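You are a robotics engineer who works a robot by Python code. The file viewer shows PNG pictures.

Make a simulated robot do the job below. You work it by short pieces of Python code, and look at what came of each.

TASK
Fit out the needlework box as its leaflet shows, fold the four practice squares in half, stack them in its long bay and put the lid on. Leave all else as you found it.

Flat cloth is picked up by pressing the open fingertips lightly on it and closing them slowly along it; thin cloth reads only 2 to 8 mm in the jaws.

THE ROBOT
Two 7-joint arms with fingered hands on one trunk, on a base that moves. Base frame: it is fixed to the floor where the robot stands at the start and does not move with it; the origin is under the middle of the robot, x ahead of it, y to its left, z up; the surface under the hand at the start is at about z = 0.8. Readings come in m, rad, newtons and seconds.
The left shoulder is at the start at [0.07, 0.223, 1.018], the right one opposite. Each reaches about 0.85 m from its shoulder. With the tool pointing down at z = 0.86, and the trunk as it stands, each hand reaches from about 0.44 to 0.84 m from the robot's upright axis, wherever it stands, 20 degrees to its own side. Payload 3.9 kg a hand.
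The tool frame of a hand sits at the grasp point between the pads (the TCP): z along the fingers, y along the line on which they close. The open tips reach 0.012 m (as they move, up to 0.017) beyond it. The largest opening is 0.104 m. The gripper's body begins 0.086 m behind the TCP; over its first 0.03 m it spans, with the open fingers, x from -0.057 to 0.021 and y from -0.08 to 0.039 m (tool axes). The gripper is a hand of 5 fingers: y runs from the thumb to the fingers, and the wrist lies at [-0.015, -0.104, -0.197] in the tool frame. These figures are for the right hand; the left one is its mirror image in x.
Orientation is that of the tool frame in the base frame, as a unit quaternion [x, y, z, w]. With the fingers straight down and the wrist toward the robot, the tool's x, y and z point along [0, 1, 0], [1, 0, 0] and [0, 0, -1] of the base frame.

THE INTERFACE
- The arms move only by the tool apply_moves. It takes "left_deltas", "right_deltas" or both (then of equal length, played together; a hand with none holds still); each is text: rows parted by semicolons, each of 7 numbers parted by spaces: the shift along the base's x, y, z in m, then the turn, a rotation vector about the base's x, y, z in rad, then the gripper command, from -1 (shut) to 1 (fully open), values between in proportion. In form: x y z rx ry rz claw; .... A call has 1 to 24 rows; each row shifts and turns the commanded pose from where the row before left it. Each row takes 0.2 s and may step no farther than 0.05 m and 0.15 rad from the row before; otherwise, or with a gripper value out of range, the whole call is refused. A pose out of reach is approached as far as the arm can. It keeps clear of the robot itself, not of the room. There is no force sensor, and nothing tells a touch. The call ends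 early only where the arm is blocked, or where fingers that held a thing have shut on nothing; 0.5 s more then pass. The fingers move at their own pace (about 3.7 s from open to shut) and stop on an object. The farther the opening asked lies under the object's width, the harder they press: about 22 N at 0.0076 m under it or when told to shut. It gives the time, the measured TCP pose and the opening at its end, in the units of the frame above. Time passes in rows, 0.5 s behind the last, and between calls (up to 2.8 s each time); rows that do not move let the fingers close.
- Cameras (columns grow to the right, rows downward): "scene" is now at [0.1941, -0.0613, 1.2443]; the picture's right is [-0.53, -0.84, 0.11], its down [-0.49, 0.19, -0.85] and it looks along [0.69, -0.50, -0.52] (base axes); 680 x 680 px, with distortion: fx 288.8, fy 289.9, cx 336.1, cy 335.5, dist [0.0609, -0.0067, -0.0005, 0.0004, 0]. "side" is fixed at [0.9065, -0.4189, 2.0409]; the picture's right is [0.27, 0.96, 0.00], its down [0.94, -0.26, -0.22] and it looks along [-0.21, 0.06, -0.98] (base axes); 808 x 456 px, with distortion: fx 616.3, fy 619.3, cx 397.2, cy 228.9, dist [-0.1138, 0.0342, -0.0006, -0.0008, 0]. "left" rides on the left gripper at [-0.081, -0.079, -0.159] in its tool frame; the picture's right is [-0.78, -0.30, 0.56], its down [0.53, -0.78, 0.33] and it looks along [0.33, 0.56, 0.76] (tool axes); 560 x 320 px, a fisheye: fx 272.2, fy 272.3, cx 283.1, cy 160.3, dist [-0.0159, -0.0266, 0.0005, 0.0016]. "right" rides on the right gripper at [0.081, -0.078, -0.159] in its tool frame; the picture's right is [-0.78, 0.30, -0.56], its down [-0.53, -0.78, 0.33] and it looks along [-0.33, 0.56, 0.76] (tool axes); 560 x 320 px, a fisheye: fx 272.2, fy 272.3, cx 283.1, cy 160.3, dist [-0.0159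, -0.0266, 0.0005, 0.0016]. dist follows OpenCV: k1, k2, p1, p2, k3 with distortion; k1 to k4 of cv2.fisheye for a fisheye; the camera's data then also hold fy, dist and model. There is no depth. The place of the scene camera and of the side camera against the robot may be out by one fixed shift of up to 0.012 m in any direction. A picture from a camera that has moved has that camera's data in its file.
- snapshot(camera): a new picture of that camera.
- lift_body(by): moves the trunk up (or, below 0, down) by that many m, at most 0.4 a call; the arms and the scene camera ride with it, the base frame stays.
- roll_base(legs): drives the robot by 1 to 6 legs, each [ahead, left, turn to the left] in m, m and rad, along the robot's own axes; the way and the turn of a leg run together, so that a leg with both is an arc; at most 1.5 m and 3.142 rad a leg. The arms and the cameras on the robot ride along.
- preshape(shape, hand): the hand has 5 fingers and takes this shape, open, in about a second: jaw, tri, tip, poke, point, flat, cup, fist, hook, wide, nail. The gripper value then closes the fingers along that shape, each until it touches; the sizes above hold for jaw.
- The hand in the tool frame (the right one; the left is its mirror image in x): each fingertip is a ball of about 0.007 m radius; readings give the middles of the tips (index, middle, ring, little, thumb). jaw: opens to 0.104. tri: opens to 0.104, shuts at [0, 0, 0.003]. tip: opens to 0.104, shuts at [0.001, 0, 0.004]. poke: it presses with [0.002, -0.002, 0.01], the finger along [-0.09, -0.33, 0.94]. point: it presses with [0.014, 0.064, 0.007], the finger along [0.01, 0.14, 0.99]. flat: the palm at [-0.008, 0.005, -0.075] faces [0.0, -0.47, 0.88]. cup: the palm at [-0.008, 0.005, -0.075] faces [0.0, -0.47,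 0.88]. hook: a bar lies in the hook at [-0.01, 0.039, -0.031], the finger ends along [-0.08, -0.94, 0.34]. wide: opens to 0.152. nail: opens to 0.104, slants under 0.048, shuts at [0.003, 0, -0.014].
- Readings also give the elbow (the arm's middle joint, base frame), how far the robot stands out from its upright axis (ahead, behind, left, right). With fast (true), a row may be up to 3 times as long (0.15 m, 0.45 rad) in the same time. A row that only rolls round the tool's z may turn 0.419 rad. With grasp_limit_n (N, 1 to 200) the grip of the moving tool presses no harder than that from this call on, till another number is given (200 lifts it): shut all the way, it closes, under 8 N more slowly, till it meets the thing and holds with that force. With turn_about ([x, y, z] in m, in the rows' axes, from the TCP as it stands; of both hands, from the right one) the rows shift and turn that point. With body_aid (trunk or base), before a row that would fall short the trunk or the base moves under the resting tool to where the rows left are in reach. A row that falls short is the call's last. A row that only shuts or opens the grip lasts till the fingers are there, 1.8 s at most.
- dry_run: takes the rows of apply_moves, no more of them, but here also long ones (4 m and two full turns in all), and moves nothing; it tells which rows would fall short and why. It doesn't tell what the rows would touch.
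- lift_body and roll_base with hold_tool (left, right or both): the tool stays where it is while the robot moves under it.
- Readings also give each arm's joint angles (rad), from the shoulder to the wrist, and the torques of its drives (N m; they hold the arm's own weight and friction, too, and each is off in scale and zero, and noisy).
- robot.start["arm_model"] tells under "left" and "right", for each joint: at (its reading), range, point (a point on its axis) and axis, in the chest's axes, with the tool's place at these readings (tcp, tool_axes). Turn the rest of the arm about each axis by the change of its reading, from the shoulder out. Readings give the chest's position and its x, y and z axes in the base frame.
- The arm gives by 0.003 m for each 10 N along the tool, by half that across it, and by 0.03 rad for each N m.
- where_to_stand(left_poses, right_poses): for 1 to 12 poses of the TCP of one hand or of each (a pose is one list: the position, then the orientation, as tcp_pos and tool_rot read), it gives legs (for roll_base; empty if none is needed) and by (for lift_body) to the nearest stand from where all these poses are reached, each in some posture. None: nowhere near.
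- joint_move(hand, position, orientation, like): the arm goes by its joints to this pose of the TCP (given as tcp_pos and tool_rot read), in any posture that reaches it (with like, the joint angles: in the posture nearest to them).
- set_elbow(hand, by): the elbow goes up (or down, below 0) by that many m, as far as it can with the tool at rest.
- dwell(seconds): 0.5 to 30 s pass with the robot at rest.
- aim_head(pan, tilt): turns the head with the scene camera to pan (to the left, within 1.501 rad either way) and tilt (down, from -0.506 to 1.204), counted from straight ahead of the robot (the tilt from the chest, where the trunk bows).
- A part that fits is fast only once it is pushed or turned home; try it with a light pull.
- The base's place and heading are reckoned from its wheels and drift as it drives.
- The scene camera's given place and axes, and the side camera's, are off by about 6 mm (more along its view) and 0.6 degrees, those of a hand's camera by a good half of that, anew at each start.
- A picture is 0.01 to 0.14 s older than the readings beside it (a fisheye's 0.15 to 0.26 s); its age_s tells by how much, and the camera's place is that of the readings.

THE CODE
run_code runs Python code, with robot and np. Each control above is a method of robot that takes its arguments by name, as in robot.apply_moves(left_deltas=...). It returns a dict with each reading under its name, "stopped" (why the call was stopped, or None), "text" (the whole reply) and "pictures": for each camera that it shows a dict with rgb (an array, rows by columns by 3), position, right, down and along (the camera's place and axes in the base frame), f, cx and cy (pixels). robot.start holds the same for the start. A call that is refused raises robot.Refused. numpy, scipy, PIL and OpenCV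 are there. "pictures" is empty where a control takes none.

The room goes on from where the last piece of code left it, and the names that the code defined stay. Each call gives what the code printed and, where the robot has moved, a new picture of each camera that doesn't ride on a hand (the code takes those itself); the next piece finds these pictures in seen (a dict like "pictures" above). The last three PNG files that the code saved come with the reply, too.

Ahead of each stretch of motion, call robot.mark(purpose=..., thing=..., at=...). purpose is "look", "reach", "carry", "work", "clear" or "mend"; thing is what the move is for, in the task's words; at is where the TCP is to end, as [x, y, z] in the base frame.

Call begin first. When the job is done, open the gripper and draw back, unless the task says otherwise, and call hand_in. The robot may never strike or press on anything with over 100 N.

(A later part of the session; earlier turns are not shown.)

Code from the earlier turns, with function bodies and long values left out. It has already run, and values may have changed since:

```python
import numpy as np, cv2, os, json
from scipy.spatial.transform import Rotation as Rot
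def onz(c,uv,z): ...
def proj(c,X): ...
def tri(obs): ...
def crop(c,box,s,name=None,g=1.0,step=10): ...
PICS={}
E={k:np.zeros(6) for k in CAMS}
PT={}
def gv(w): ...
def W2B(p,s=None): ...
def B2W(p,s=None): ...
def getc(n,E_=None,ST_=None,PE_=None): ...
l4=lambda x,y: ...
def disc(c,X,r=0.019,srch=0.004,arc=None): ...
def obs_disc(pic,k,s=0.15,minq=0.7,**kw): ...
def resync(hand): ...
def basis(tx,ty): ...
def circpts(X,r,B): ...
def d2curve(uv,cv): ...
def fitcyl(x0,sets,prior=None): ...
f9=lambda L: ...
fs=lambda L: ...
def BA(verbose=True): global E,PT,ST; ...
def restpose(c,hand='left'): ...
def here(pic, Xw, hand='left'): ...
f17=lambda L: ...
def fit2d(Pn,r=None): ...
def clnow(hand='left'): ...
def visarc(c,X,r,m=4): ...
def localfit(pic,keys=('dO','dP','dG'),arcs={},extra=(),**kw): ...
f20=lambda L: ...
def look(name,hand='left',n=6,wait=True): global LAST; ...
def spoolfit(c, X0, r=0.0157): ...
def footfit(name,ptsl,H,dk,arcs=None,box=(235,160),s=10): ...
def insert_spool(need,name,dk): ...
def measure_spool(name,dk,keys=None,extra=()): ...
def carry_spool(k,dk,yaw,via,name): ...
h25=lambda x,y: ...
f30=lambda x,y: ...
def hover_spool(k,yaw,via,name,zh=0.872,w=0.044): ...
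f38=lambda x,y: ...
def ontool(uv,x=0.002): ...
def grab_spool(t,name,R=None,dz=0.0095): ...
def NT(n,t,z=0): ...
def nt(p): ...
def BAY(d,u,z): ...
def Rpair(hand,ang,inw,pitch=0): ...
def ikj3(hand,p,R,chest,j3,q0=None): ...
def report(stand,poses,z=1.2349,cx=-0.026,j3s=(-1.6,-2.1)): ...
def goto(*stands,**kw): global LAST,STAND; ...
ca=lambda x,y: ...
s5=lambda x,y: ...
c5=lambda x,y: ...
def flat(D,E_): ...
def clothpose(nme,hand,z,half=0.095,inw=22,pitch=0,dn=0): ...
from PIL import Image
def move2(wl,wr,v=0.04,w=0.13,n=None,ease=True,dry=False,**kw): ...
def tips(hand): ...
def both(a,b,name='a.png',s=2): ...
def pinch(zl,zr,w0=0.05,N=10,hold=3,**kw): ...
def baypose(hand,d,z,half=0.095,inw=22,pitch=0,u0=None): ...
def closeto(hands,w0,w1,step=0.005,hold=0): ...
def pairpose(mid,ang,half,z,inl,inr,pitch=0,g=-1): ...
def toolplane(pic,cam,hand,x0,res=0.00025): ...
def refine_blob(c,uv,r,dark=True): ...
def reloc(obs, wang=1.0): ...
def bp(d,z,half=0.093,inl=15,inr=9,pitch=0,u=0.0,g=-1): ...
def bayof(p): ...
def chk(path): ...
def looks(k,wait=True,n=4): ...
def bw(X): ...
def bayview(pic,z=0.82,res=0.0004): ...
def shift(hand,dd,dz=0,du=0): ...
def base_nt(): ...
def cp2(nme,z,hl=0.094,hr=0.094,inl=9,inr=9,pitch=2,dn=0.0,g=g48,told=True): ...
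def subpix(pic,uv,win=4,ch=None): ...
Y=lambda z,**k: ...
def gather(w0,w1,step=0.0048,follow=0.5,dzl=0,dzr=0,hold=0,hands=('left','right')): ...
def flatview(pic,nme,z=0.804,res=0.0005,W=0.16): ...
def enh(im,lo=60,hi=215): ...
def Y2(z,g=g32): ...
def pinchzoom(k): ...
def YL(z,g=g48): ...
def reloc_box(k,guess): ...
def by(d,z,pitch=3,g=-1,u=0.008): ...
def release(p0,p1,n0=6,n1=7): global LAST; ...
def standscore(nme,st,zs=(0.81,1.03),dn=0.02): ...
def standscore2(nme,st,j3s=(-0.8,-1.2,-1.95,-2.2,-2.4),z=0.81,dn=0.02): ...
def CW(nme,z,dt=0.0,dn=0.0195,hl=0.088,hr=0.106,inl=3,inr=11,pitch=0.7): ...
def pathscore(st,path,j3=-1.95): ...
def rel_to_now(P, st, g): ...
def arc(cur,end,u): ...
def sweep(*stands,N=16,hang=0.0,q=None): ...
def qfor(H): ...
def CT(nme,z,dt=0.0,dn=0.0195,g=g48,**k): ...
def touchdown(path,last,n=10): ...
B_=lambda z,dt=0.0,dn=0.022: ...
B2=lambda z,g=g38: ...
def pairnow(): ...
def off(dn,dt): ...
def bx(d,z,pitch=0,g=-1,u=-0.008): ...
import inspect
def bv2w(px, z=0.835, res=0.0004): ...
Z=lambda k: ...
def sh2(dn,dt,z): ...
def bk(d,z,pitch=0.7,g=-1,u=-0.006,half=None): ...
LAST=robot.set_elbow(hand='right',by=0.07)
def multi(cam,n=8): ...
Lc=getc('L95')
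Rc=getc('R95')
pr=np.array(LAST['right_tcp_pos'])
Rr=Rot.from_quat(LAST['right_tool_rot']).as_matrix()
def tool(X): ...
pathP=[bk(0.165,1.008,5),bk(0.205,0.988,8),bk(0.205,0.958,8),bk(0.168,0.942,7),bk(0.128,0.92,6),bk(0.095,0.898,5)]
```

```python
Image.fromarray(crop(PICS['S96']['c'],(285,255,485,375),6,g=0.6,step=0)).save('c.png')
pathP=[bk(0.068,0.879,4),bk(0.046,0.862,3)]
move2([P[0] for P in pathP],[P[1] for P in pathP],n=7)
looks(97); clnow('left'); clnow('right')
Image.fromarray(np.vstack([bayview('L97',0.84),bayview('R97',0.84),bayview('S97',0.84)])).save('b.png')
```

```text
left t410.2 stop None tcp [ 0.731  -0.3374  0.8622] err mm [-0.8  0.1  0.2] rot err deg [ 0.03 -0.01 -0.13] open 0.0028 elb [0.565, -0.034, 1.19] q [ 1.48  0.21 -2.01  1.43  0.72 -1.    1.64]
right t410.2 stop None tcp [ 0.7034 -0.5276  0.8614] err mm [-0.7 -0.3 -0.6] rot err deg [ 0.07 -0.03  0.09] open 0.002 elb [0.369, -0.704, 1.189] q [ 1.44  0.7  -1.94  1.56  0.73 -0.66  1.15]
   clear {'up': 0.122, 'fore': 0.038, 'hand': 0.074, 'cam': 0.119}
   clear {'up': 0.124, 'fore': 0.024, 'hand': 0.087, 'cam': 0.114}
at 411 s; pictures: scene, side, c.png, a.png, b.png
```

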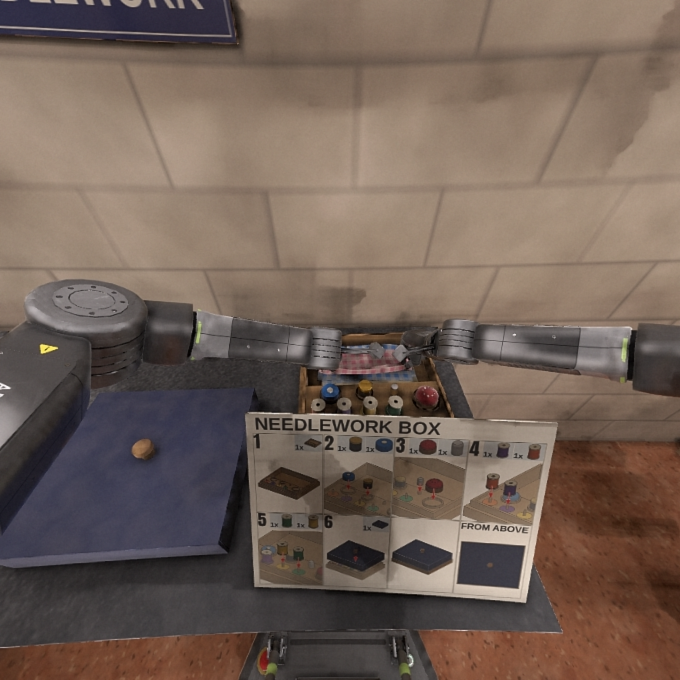

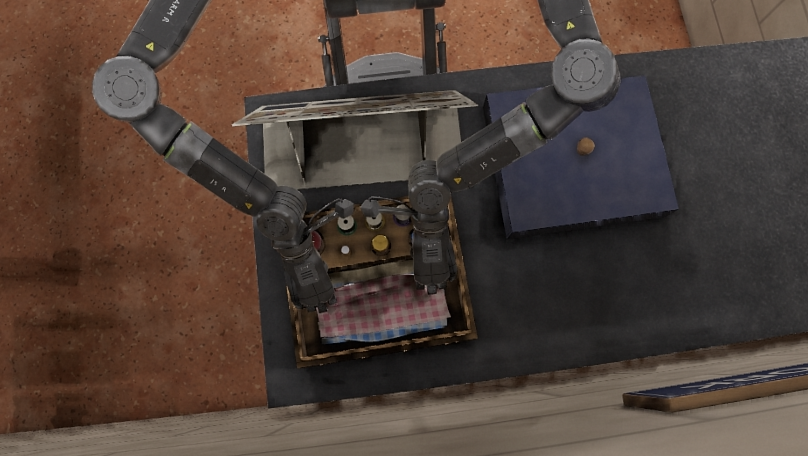

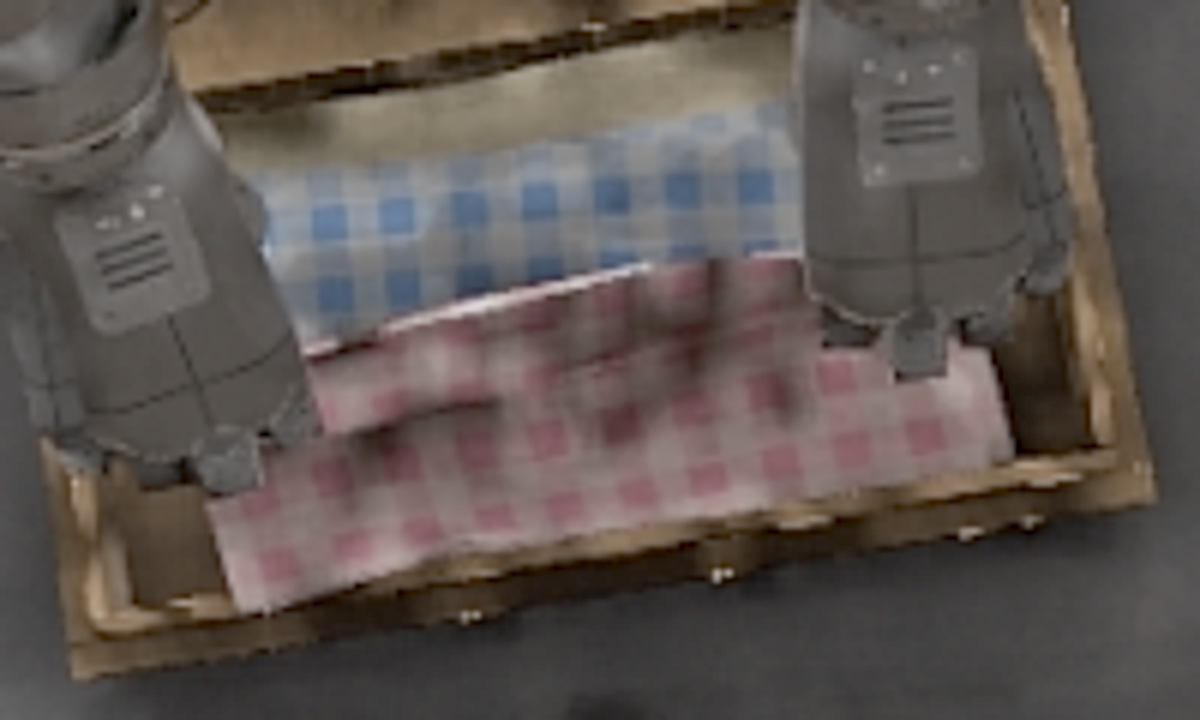

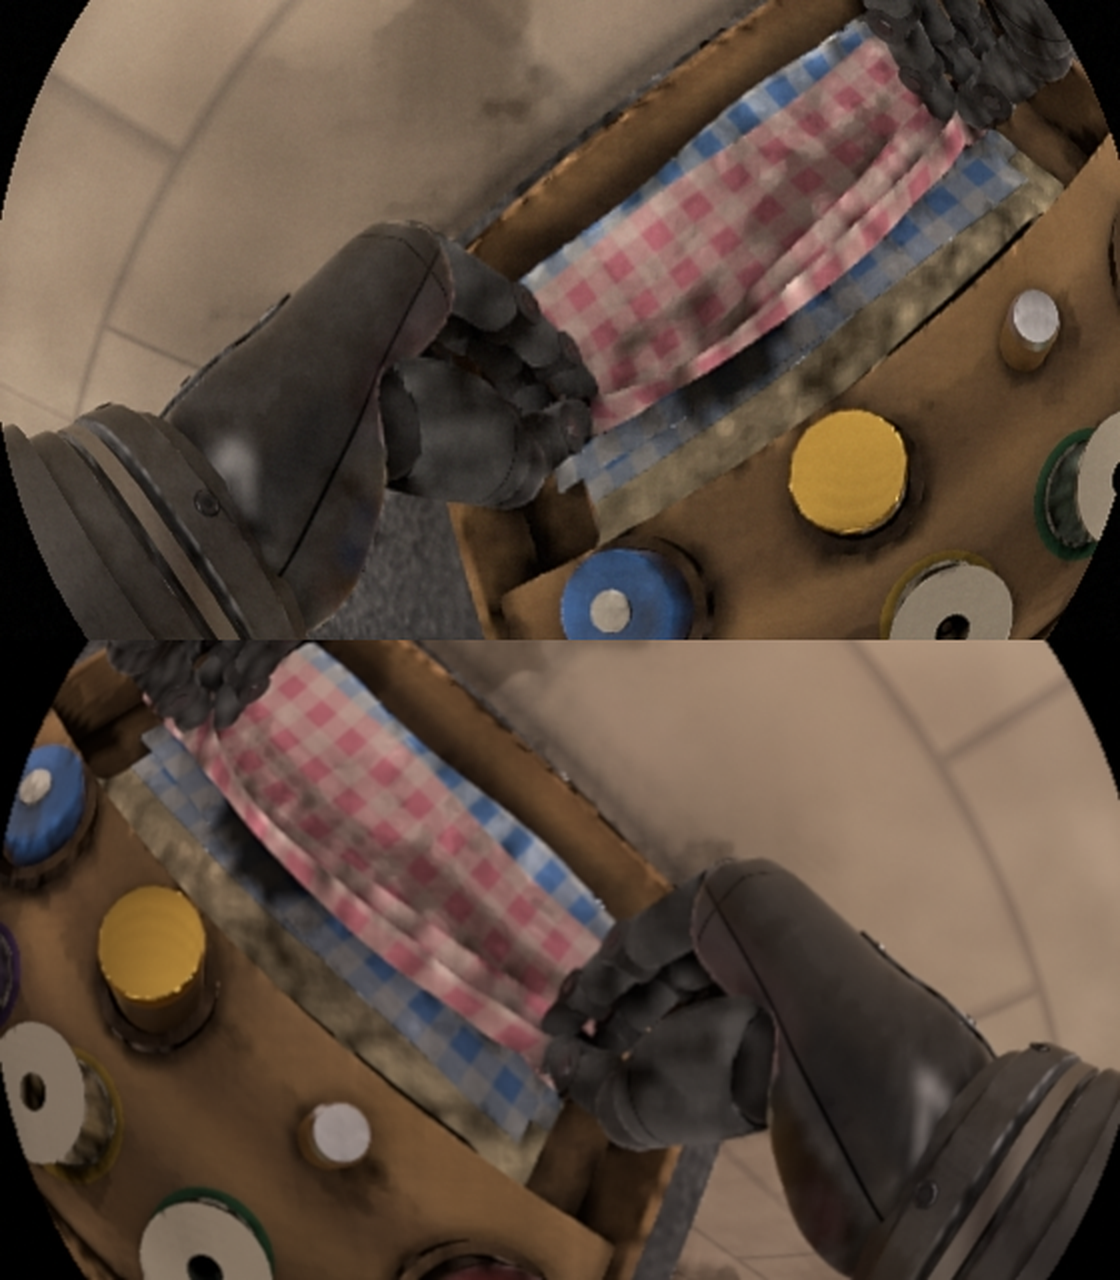

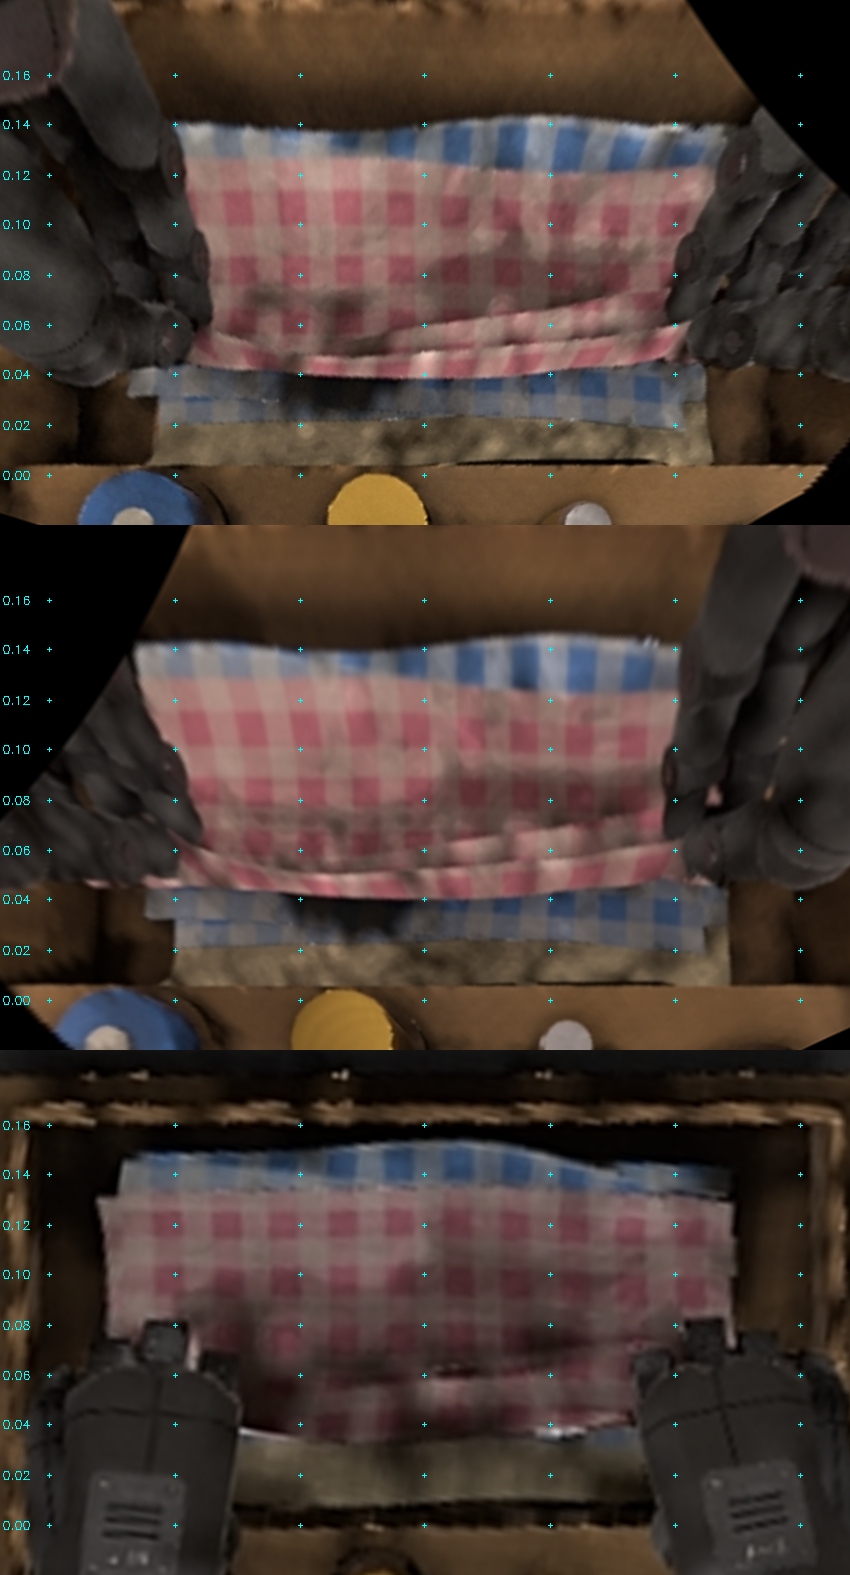

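```python
print({k:np.round(v,3).tolist() for k,v in PT.items() if k[0] not in 'ybo' or k in('bFL',)})
o=BAY(0,0,0); ed=BAY(1,0,0)-o; eu=BAY(0,1,0)-o
def du(X): return np.round([(X-o)@ed,(X-o)@eu,X[2]],4)
X,e=tri([(getc('C95'),(426,393)),(getc('S94'),(309.5,240))]); print('pincushion',du(X),e)
print('tape',du(PT['tp']))
# right thumb joints seen by both hand cameras
X,e=tri([(getc('L95'),(495,51.5)),(getc('R95'),(283,211))]); print(Rr.T@(W2B(X)-pr),e)
chk([bk(0.031,0.857,-2),bk(0.036,0.86,-2),bk(0.05,0.88,-1)])
chk([bk(0.046,0.862,3)])
```

```text
{'bFL': [0.878, -0.264, 0.859], 'case': [0.753, -0.177, 0.833], 'dG': [0.614, -0.44, 0.852], 'dO': [0.632, -0.273, 0.852], 'dP': [0.626, -0.328, 0.852], 'dY': [0.62, -0.384, 0.852], 'deckL': [0.713, -0.254, 0.852], 'deckR': [0.677, -0.565, 0.852], 'grn': [0.836, -0.092, 0.84], 'leafBL': [0.375, -0.139, 0.808], 'leafBR': [0.297, -0.553, 0.807], 'leafTL': [0.524, -0.168, 1.065], 'leafTR': [0.445, -0.581, 1.064], 'leafbaseL': [0.563, -0.176, 0.806], 'lidFR': [0.715, -0.132, 0.869], 'pG': [0.614, -0.439, 0.872], 'pO': [0.632, -0.273, 0.872], 'pP': [0.626, -0.328, 0.872], 'pY': [0.62, -0.384, 0.872], 'post': [0.664, -0.455, 0.865], 'pur': [0.814, -0.018, 0.84], 'rC': [0.67, -0.385, 0.855], 'rP': [0.63, -0.519, 0.855], 'rT': [0.679, -0.306, 0.855], 'tape': [0.946, -0.052, 0.822], 'thim': [0.811, -0.157, 0.824], 'sO': [0.633, -0.273, 0.89], 'sP': [0.627, -0.329, 0.89], 'sY': [0.621, -0.385, 0.89], 'sG': [0.615, -0.439, 0.89], 'tp': [0.68, -0.305, 0.872], 'lidFL': [0.762, 0.206, 0.869], 'lidNL': [0.473, 0.246, 0.869], 'lidNR': [0.427, -0.092, 0.869], 'pkFR': [0.721, 0.523, 0.807], 'pkNR': [0.474, 0.561, 0.807], 'pkFL': [0.759, 0.77, 0.807], 'pkNL': [0.512, 0.807, 0.807]}
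pincushion [-0.0524 -0.1139  0.8821] [0.0004, 0.0004]
tape [-0.0259  0.0999  0.8715]
[ 0.0059 -0.0077 -0.0125] [0.0015, 0.0015]
left ['e0.000 c0.052', 'e0.000 c0.055', 'e0.000 c0.070'] [ 1.54  0.2  -2.01  1.39  0.9  -0.98  1.53]
right ['e0.000 c0.045', 'e0.000 c0.049', 'e0.000 c0.063'] [ 1.5   0.68 -1.94  1.52  0.96 -0.7   0.99]
left ['e0.000 c0.048'] [ 1.48  0.21 -2.01  1.42  0.73 -1.    1.64]
right ['e0.000 c0.042'] [ 1.44  0.7  -1.94  1.56  0.74 -0.67  1.15]
at 411 s; pictures: none, as the robot has not moved
```

```python
P=bk(0.031,0.857,-2)
move2([P[0]],[P[1]],n=4)
robot.mark(purpose='clear',thing='pink practice square',at=[float(v) for v in bk(0.075,0.94)[0][0]])
release(bk(0.037,0.859,-2,g=gv(0.024)),[bk(0.044,0.878,-2,g=gv(0.032)),bk(0.075,0.94,0,g=gv(0.034))])
looks(98)
Image.fromarray(np.vstack([bayview('L98',0.84),bayview('R98',0.84),bayview('S98',0.84)])).save('b.png')
```

```text
left t411.9 stop None tcp [ 0.7164 -0.3348  0.8574] err mm [-0.6  0.5  0.4] rot err deg [ 0.17  0.01 -0.2 ] open 0.0028 elb [0.565, -0.032, 1.191] q [ 1.47  0.22 -2.    1.42  0.83 -1.    1.57]
right t411.9 stop None tcp [ 0.6891 -0.5259  0.8571] err mm [-0.2 -0.7  0.1] rot err deg [ 0.17 -0.03  0.  ] open 0.002 elb [0.372, -0.703, 1.195] q [ 1.47  0.7  -1.97  1.55  0.89 -0.68  1.06]
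left t415.1 stop None tcp [ 0.7599 -0.341   0.9402] err mm [-0.6  0.7  0.2] rot err deg [ 0.27  0.22 -0.2 ] open 0.032 elb [0.568, -0.033, 1.237] q [ 1.62  0.22 -1.94  1.37  1.   -1.01  1.4 ]
right t415.1 stop None tcp [ 0.7324 -0.5321  0.9397] err mm [-0.4 -0.6 -0.3] rot err deg [0.24 0.08 0.08] open 0.034 elb [0.382, -0.696, 1.239] q [ 1.63  0.66 -1.96  1.49  1.13 -0.72  0.89]
at 416 s; pictures: scene, side, a.png, b.png
```

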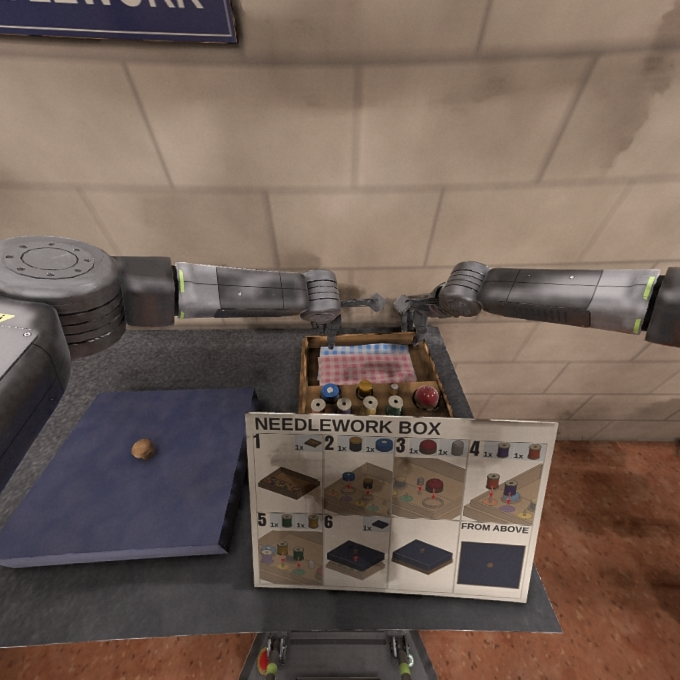

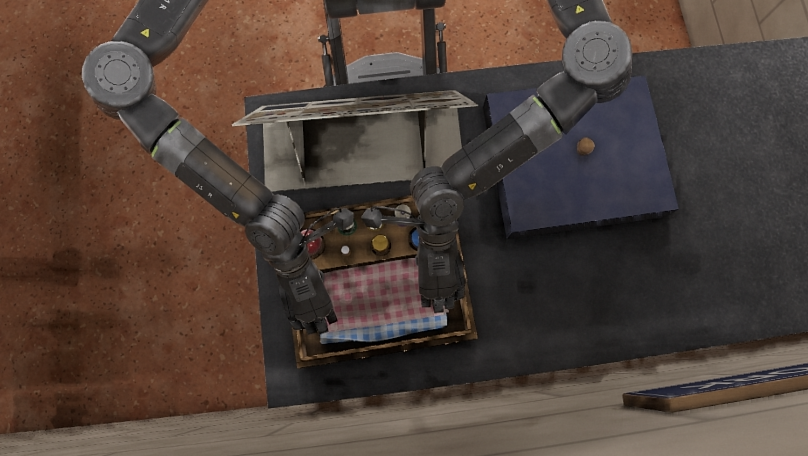

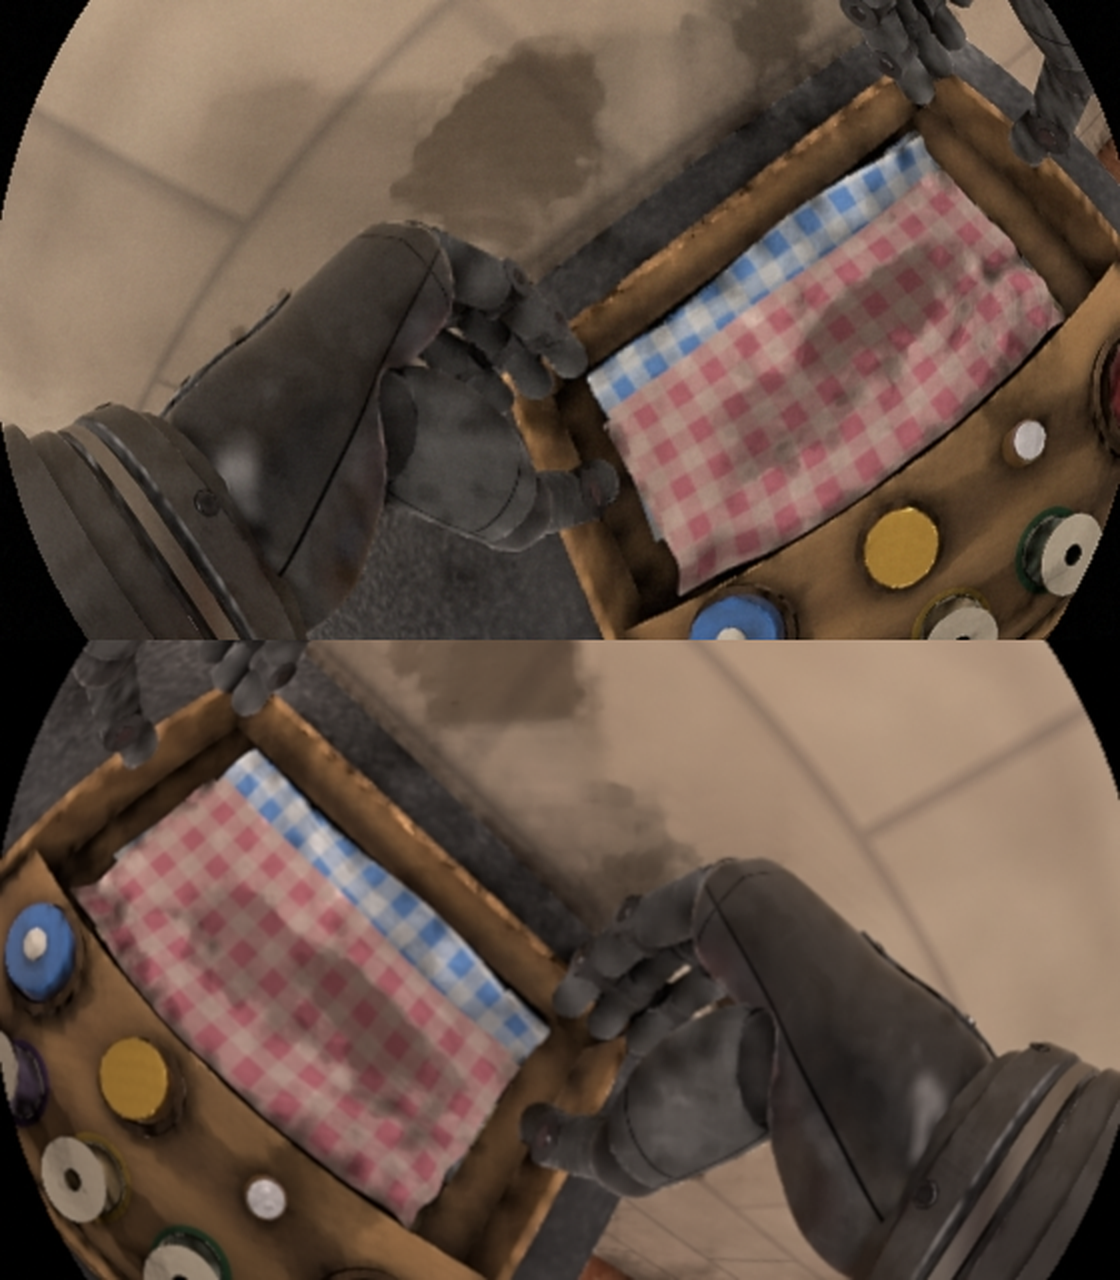

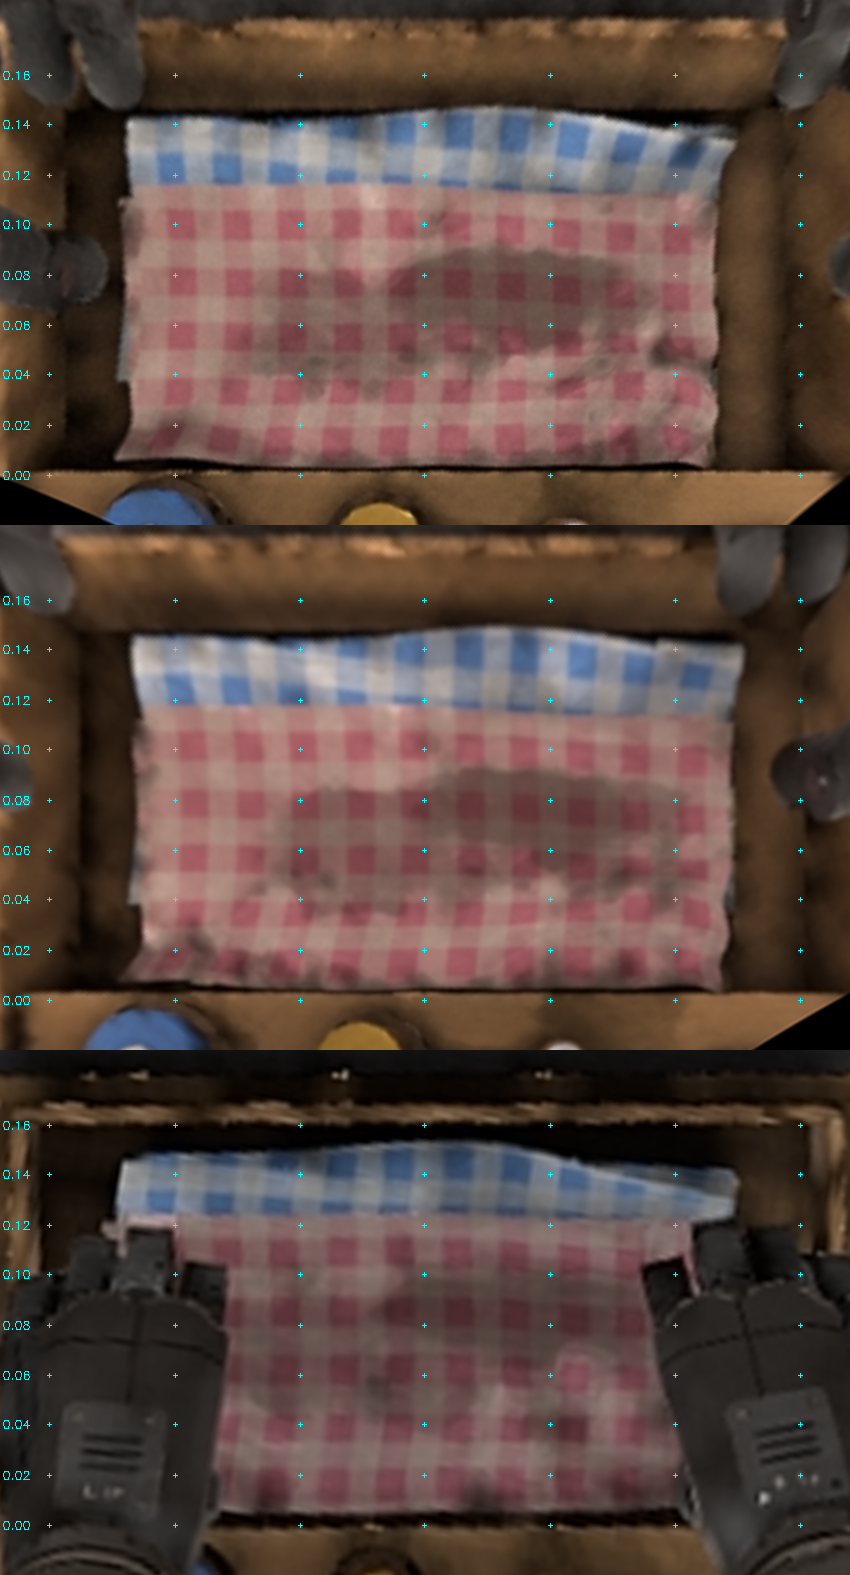

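```python
cs_=multi('side'); cc_=multi('scene')
Image.fromarray(np.hstack([crop(cc_,(120,425,170,475),14,g=0.7,step=10),crop(cs_,(561,121,611,171),14,g=0.7,step=10)])).save('a.png')
Image.fromarray(np.hstack([crop(PICS['C89']['c'],(525,346,565,386),16,g=0.7,step=10),crop(PICS['C93']['c'],(525,346,565,386),16,g=0.7,step=10)])).save('b.png')
Image.fromarray(crop(cc_,(315,510,545,605),6,g=0.8,step=0)).save('c.png')
print([ (k,v['c']['rgb'].shape) for k,v in list(PICS.items())[:3]], list(PICS.keys()))
print(E if len(str(E))<1500 else E.keys())
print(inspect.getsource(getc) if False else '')
```

```text
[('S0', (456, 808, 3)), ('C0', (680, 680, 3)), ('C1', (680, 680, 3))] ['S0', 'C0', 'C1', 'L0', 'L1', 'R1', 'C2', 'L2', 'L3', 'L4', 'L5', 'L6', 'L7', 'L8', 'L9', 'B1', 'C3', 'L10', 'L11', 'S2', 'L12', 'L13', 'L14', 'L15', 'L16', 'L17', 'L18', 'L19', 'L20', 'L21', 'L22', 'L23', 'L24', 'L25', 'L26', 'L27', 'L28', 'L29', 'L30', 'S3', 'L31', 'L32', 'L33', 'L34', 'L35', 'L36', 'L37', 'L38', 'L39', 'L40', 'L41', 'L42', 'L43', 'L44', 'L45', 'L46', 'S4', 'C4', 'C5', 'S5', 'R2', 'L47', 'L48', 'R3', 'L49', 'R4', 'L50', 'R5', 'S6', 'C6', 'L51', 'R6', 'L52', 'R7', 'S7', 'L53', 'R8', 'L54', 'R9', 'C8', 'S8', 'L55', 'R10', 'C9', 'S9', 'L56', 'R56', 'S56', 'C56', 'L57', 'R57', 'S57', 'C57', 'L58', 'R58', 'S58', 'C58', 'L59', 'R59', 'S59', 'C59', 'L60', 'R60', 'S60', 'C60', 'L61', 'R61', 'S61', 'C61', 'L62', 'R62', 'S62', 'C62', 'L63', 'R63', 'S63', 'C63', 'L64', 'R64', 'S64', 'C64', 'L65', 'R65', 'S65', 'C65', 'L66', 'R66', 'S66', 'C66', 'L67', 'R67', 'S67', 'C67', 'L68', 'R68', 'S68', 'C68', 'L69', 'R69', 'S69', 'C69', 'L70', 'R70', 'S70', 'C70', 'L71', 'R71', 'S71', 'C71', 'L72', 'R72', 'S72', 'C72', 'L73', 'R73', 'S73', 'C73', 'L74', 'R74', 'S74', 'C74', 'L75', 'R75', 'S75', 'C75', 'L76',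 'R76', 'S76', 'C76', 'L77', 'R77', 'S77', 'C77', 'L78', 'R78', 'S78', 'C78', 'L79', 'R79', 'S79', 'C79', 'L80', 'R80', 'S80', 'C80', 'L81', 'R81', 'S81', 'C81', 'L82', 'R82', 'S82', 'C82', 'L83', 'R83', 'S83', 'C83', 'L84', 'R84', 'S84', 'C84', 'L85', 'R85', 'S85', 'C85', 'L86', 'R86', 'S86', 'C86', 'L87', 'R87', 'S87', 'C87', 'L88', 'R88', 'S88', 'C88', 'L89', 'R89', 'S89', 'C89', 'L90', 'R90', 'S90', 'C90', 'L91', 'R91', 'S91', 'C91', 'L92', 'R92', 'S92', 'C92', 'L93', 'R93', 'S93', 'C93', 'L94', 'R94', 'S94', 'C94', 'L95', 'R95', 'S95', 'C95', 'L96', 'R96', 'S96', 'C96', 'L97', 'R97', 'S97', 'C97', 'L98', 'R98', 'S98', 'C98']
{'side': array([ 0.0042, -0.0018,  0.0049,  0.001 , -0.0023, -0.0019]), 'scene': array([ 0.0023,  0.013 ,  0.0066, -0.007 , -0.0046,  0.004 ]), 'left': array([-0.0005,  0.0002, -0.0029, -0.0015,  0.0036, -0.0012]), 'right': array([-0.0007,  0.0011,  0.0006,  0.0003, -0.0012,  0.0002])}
at 416 s; pictures: a.png, b.png, c.png
```

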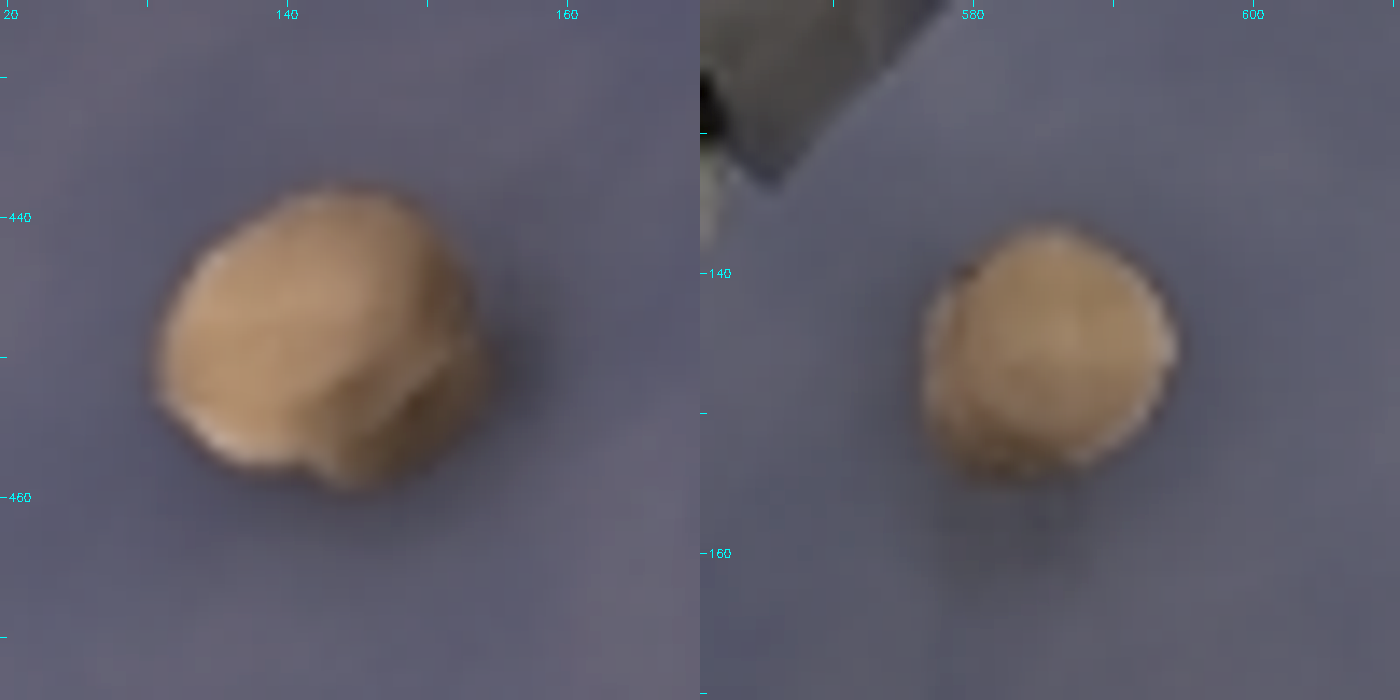

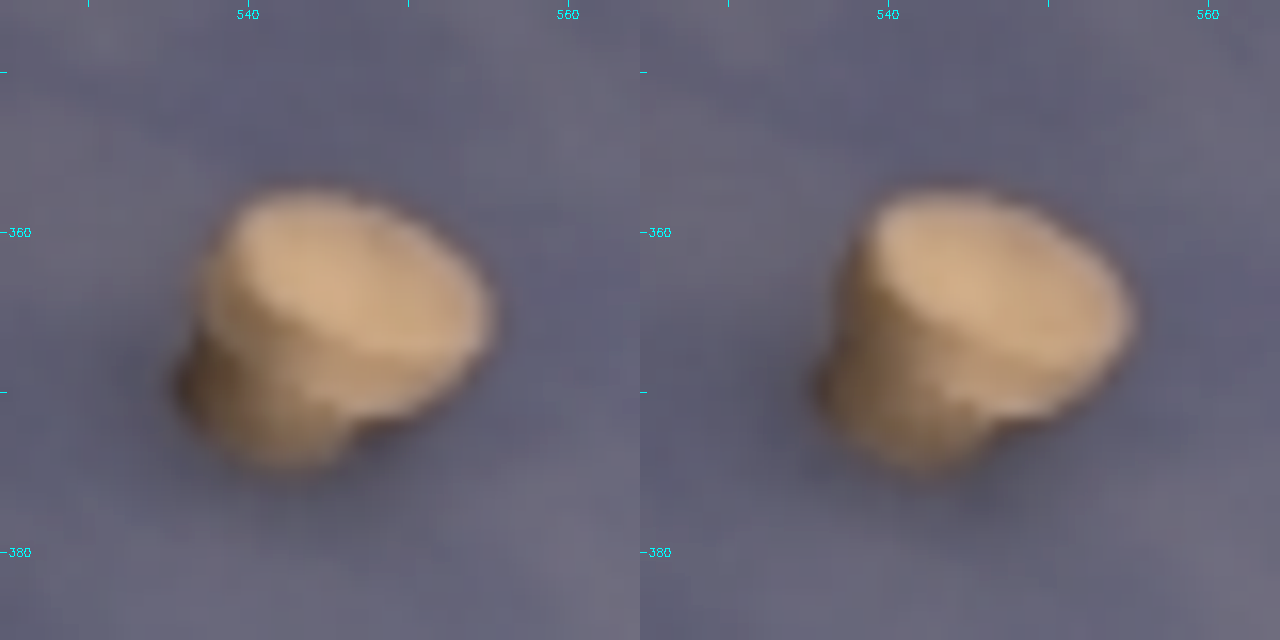

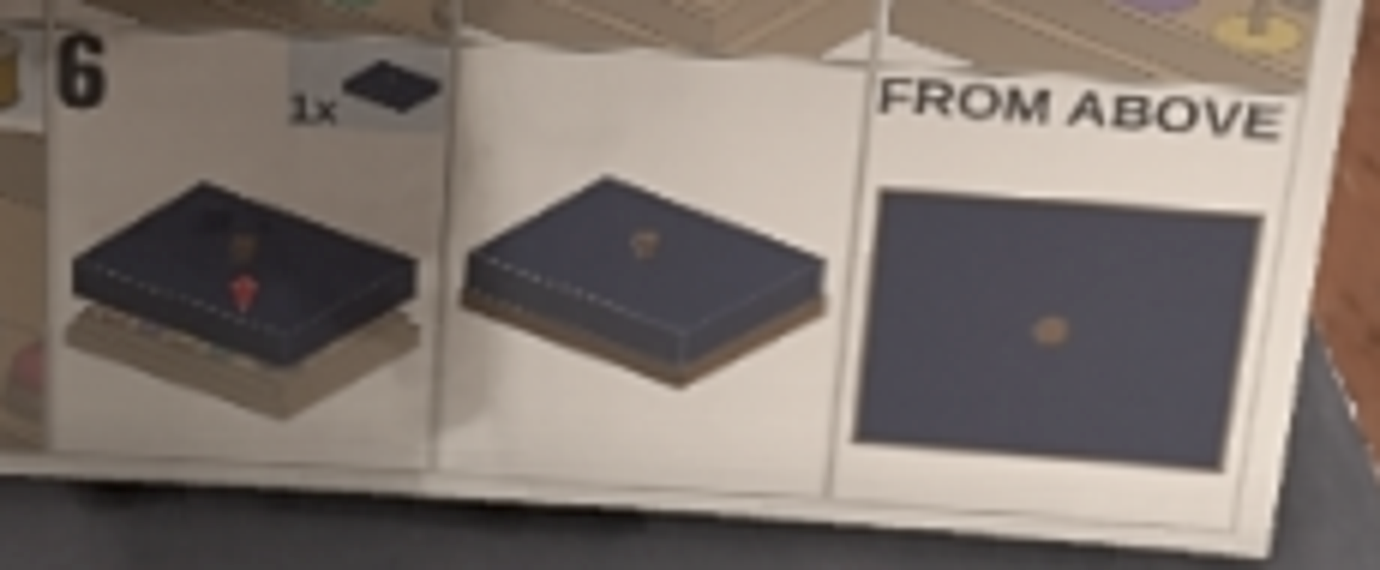

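```python
PICS['S98']['c']['rgb']=cs_['rgb']; PICS['C98']['c']['rgb']=cc_['rgb']
print(PICS['C98'].keys(), [k for k in PT if k.startswith('b')][:40])
K,e=tri([(getc('C98'),(140.3,446.6)),(getc('C93'),(546.7,362.6)),(getc('S98'),(586.6,144.2))]); print(K,e,nt(K))
lc=np.mean([PT[k] for k in('lidFL','lidFR','lidNL','lidNR')],0); print(lc)
def circ(c,r,z,n=60): a=np.linspace(0,2*np.pi,n); return np.c_[c[0]+r*np.cos(a),c[1]+r*np.sin(a),np.full(n,z)]
def draw(pn,box,s,curves,g=0.7):
    c=getc(pn); im=np.ascontiguousarray(crop(PICS[pn]['c'],box,s,g=g,step=0))
    for cu,col in curves:
        uv=(proj(c,cu)+0.5-np.array(box[:2]))*s
        for p in uv: cv2.circle(im,(int(round(p[0])),int(round(p[1]))),1,col,-1)
    return im
cu=[(circ(K,0.016,K[2]),(0,255,0)),(circ(K,0.016,K[2]-0.012),(255,255,0)),(circ(K,0.012,0.868),(255,0,0))]
Image.fromarray(np.hstack([draw('C98',(125,430,165,470),12,cu),draw('C93',(525,346,565,386),12,cu),draw('S98',(566,126,606,166),12,cu)])).save('a.png')
Image.fromarray(crop(cs_,(265,175,495,385),6,g=0.6,step=20)).save('b.png')
Image.fromarray(crop(PICS['S93']['c'],(265,175,495,385),6,g=0.6,step=20)).save('c.png')
```

```text
dict_keys(['c', 'cam', 'stand']) ['bFL', 'bFR', 'bNL', 'bNR', 'bluFR', 'bluNR', 'bluFL', 'bluNL']
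[0.5938 0.0579 0.9006] [0.0003, 0.0003, 0.0004] [0.579  0.144  0.9006]
[0.5944 0.0571 0.8691]
at 416 s; pictures: a.png, b.png, c.png
```

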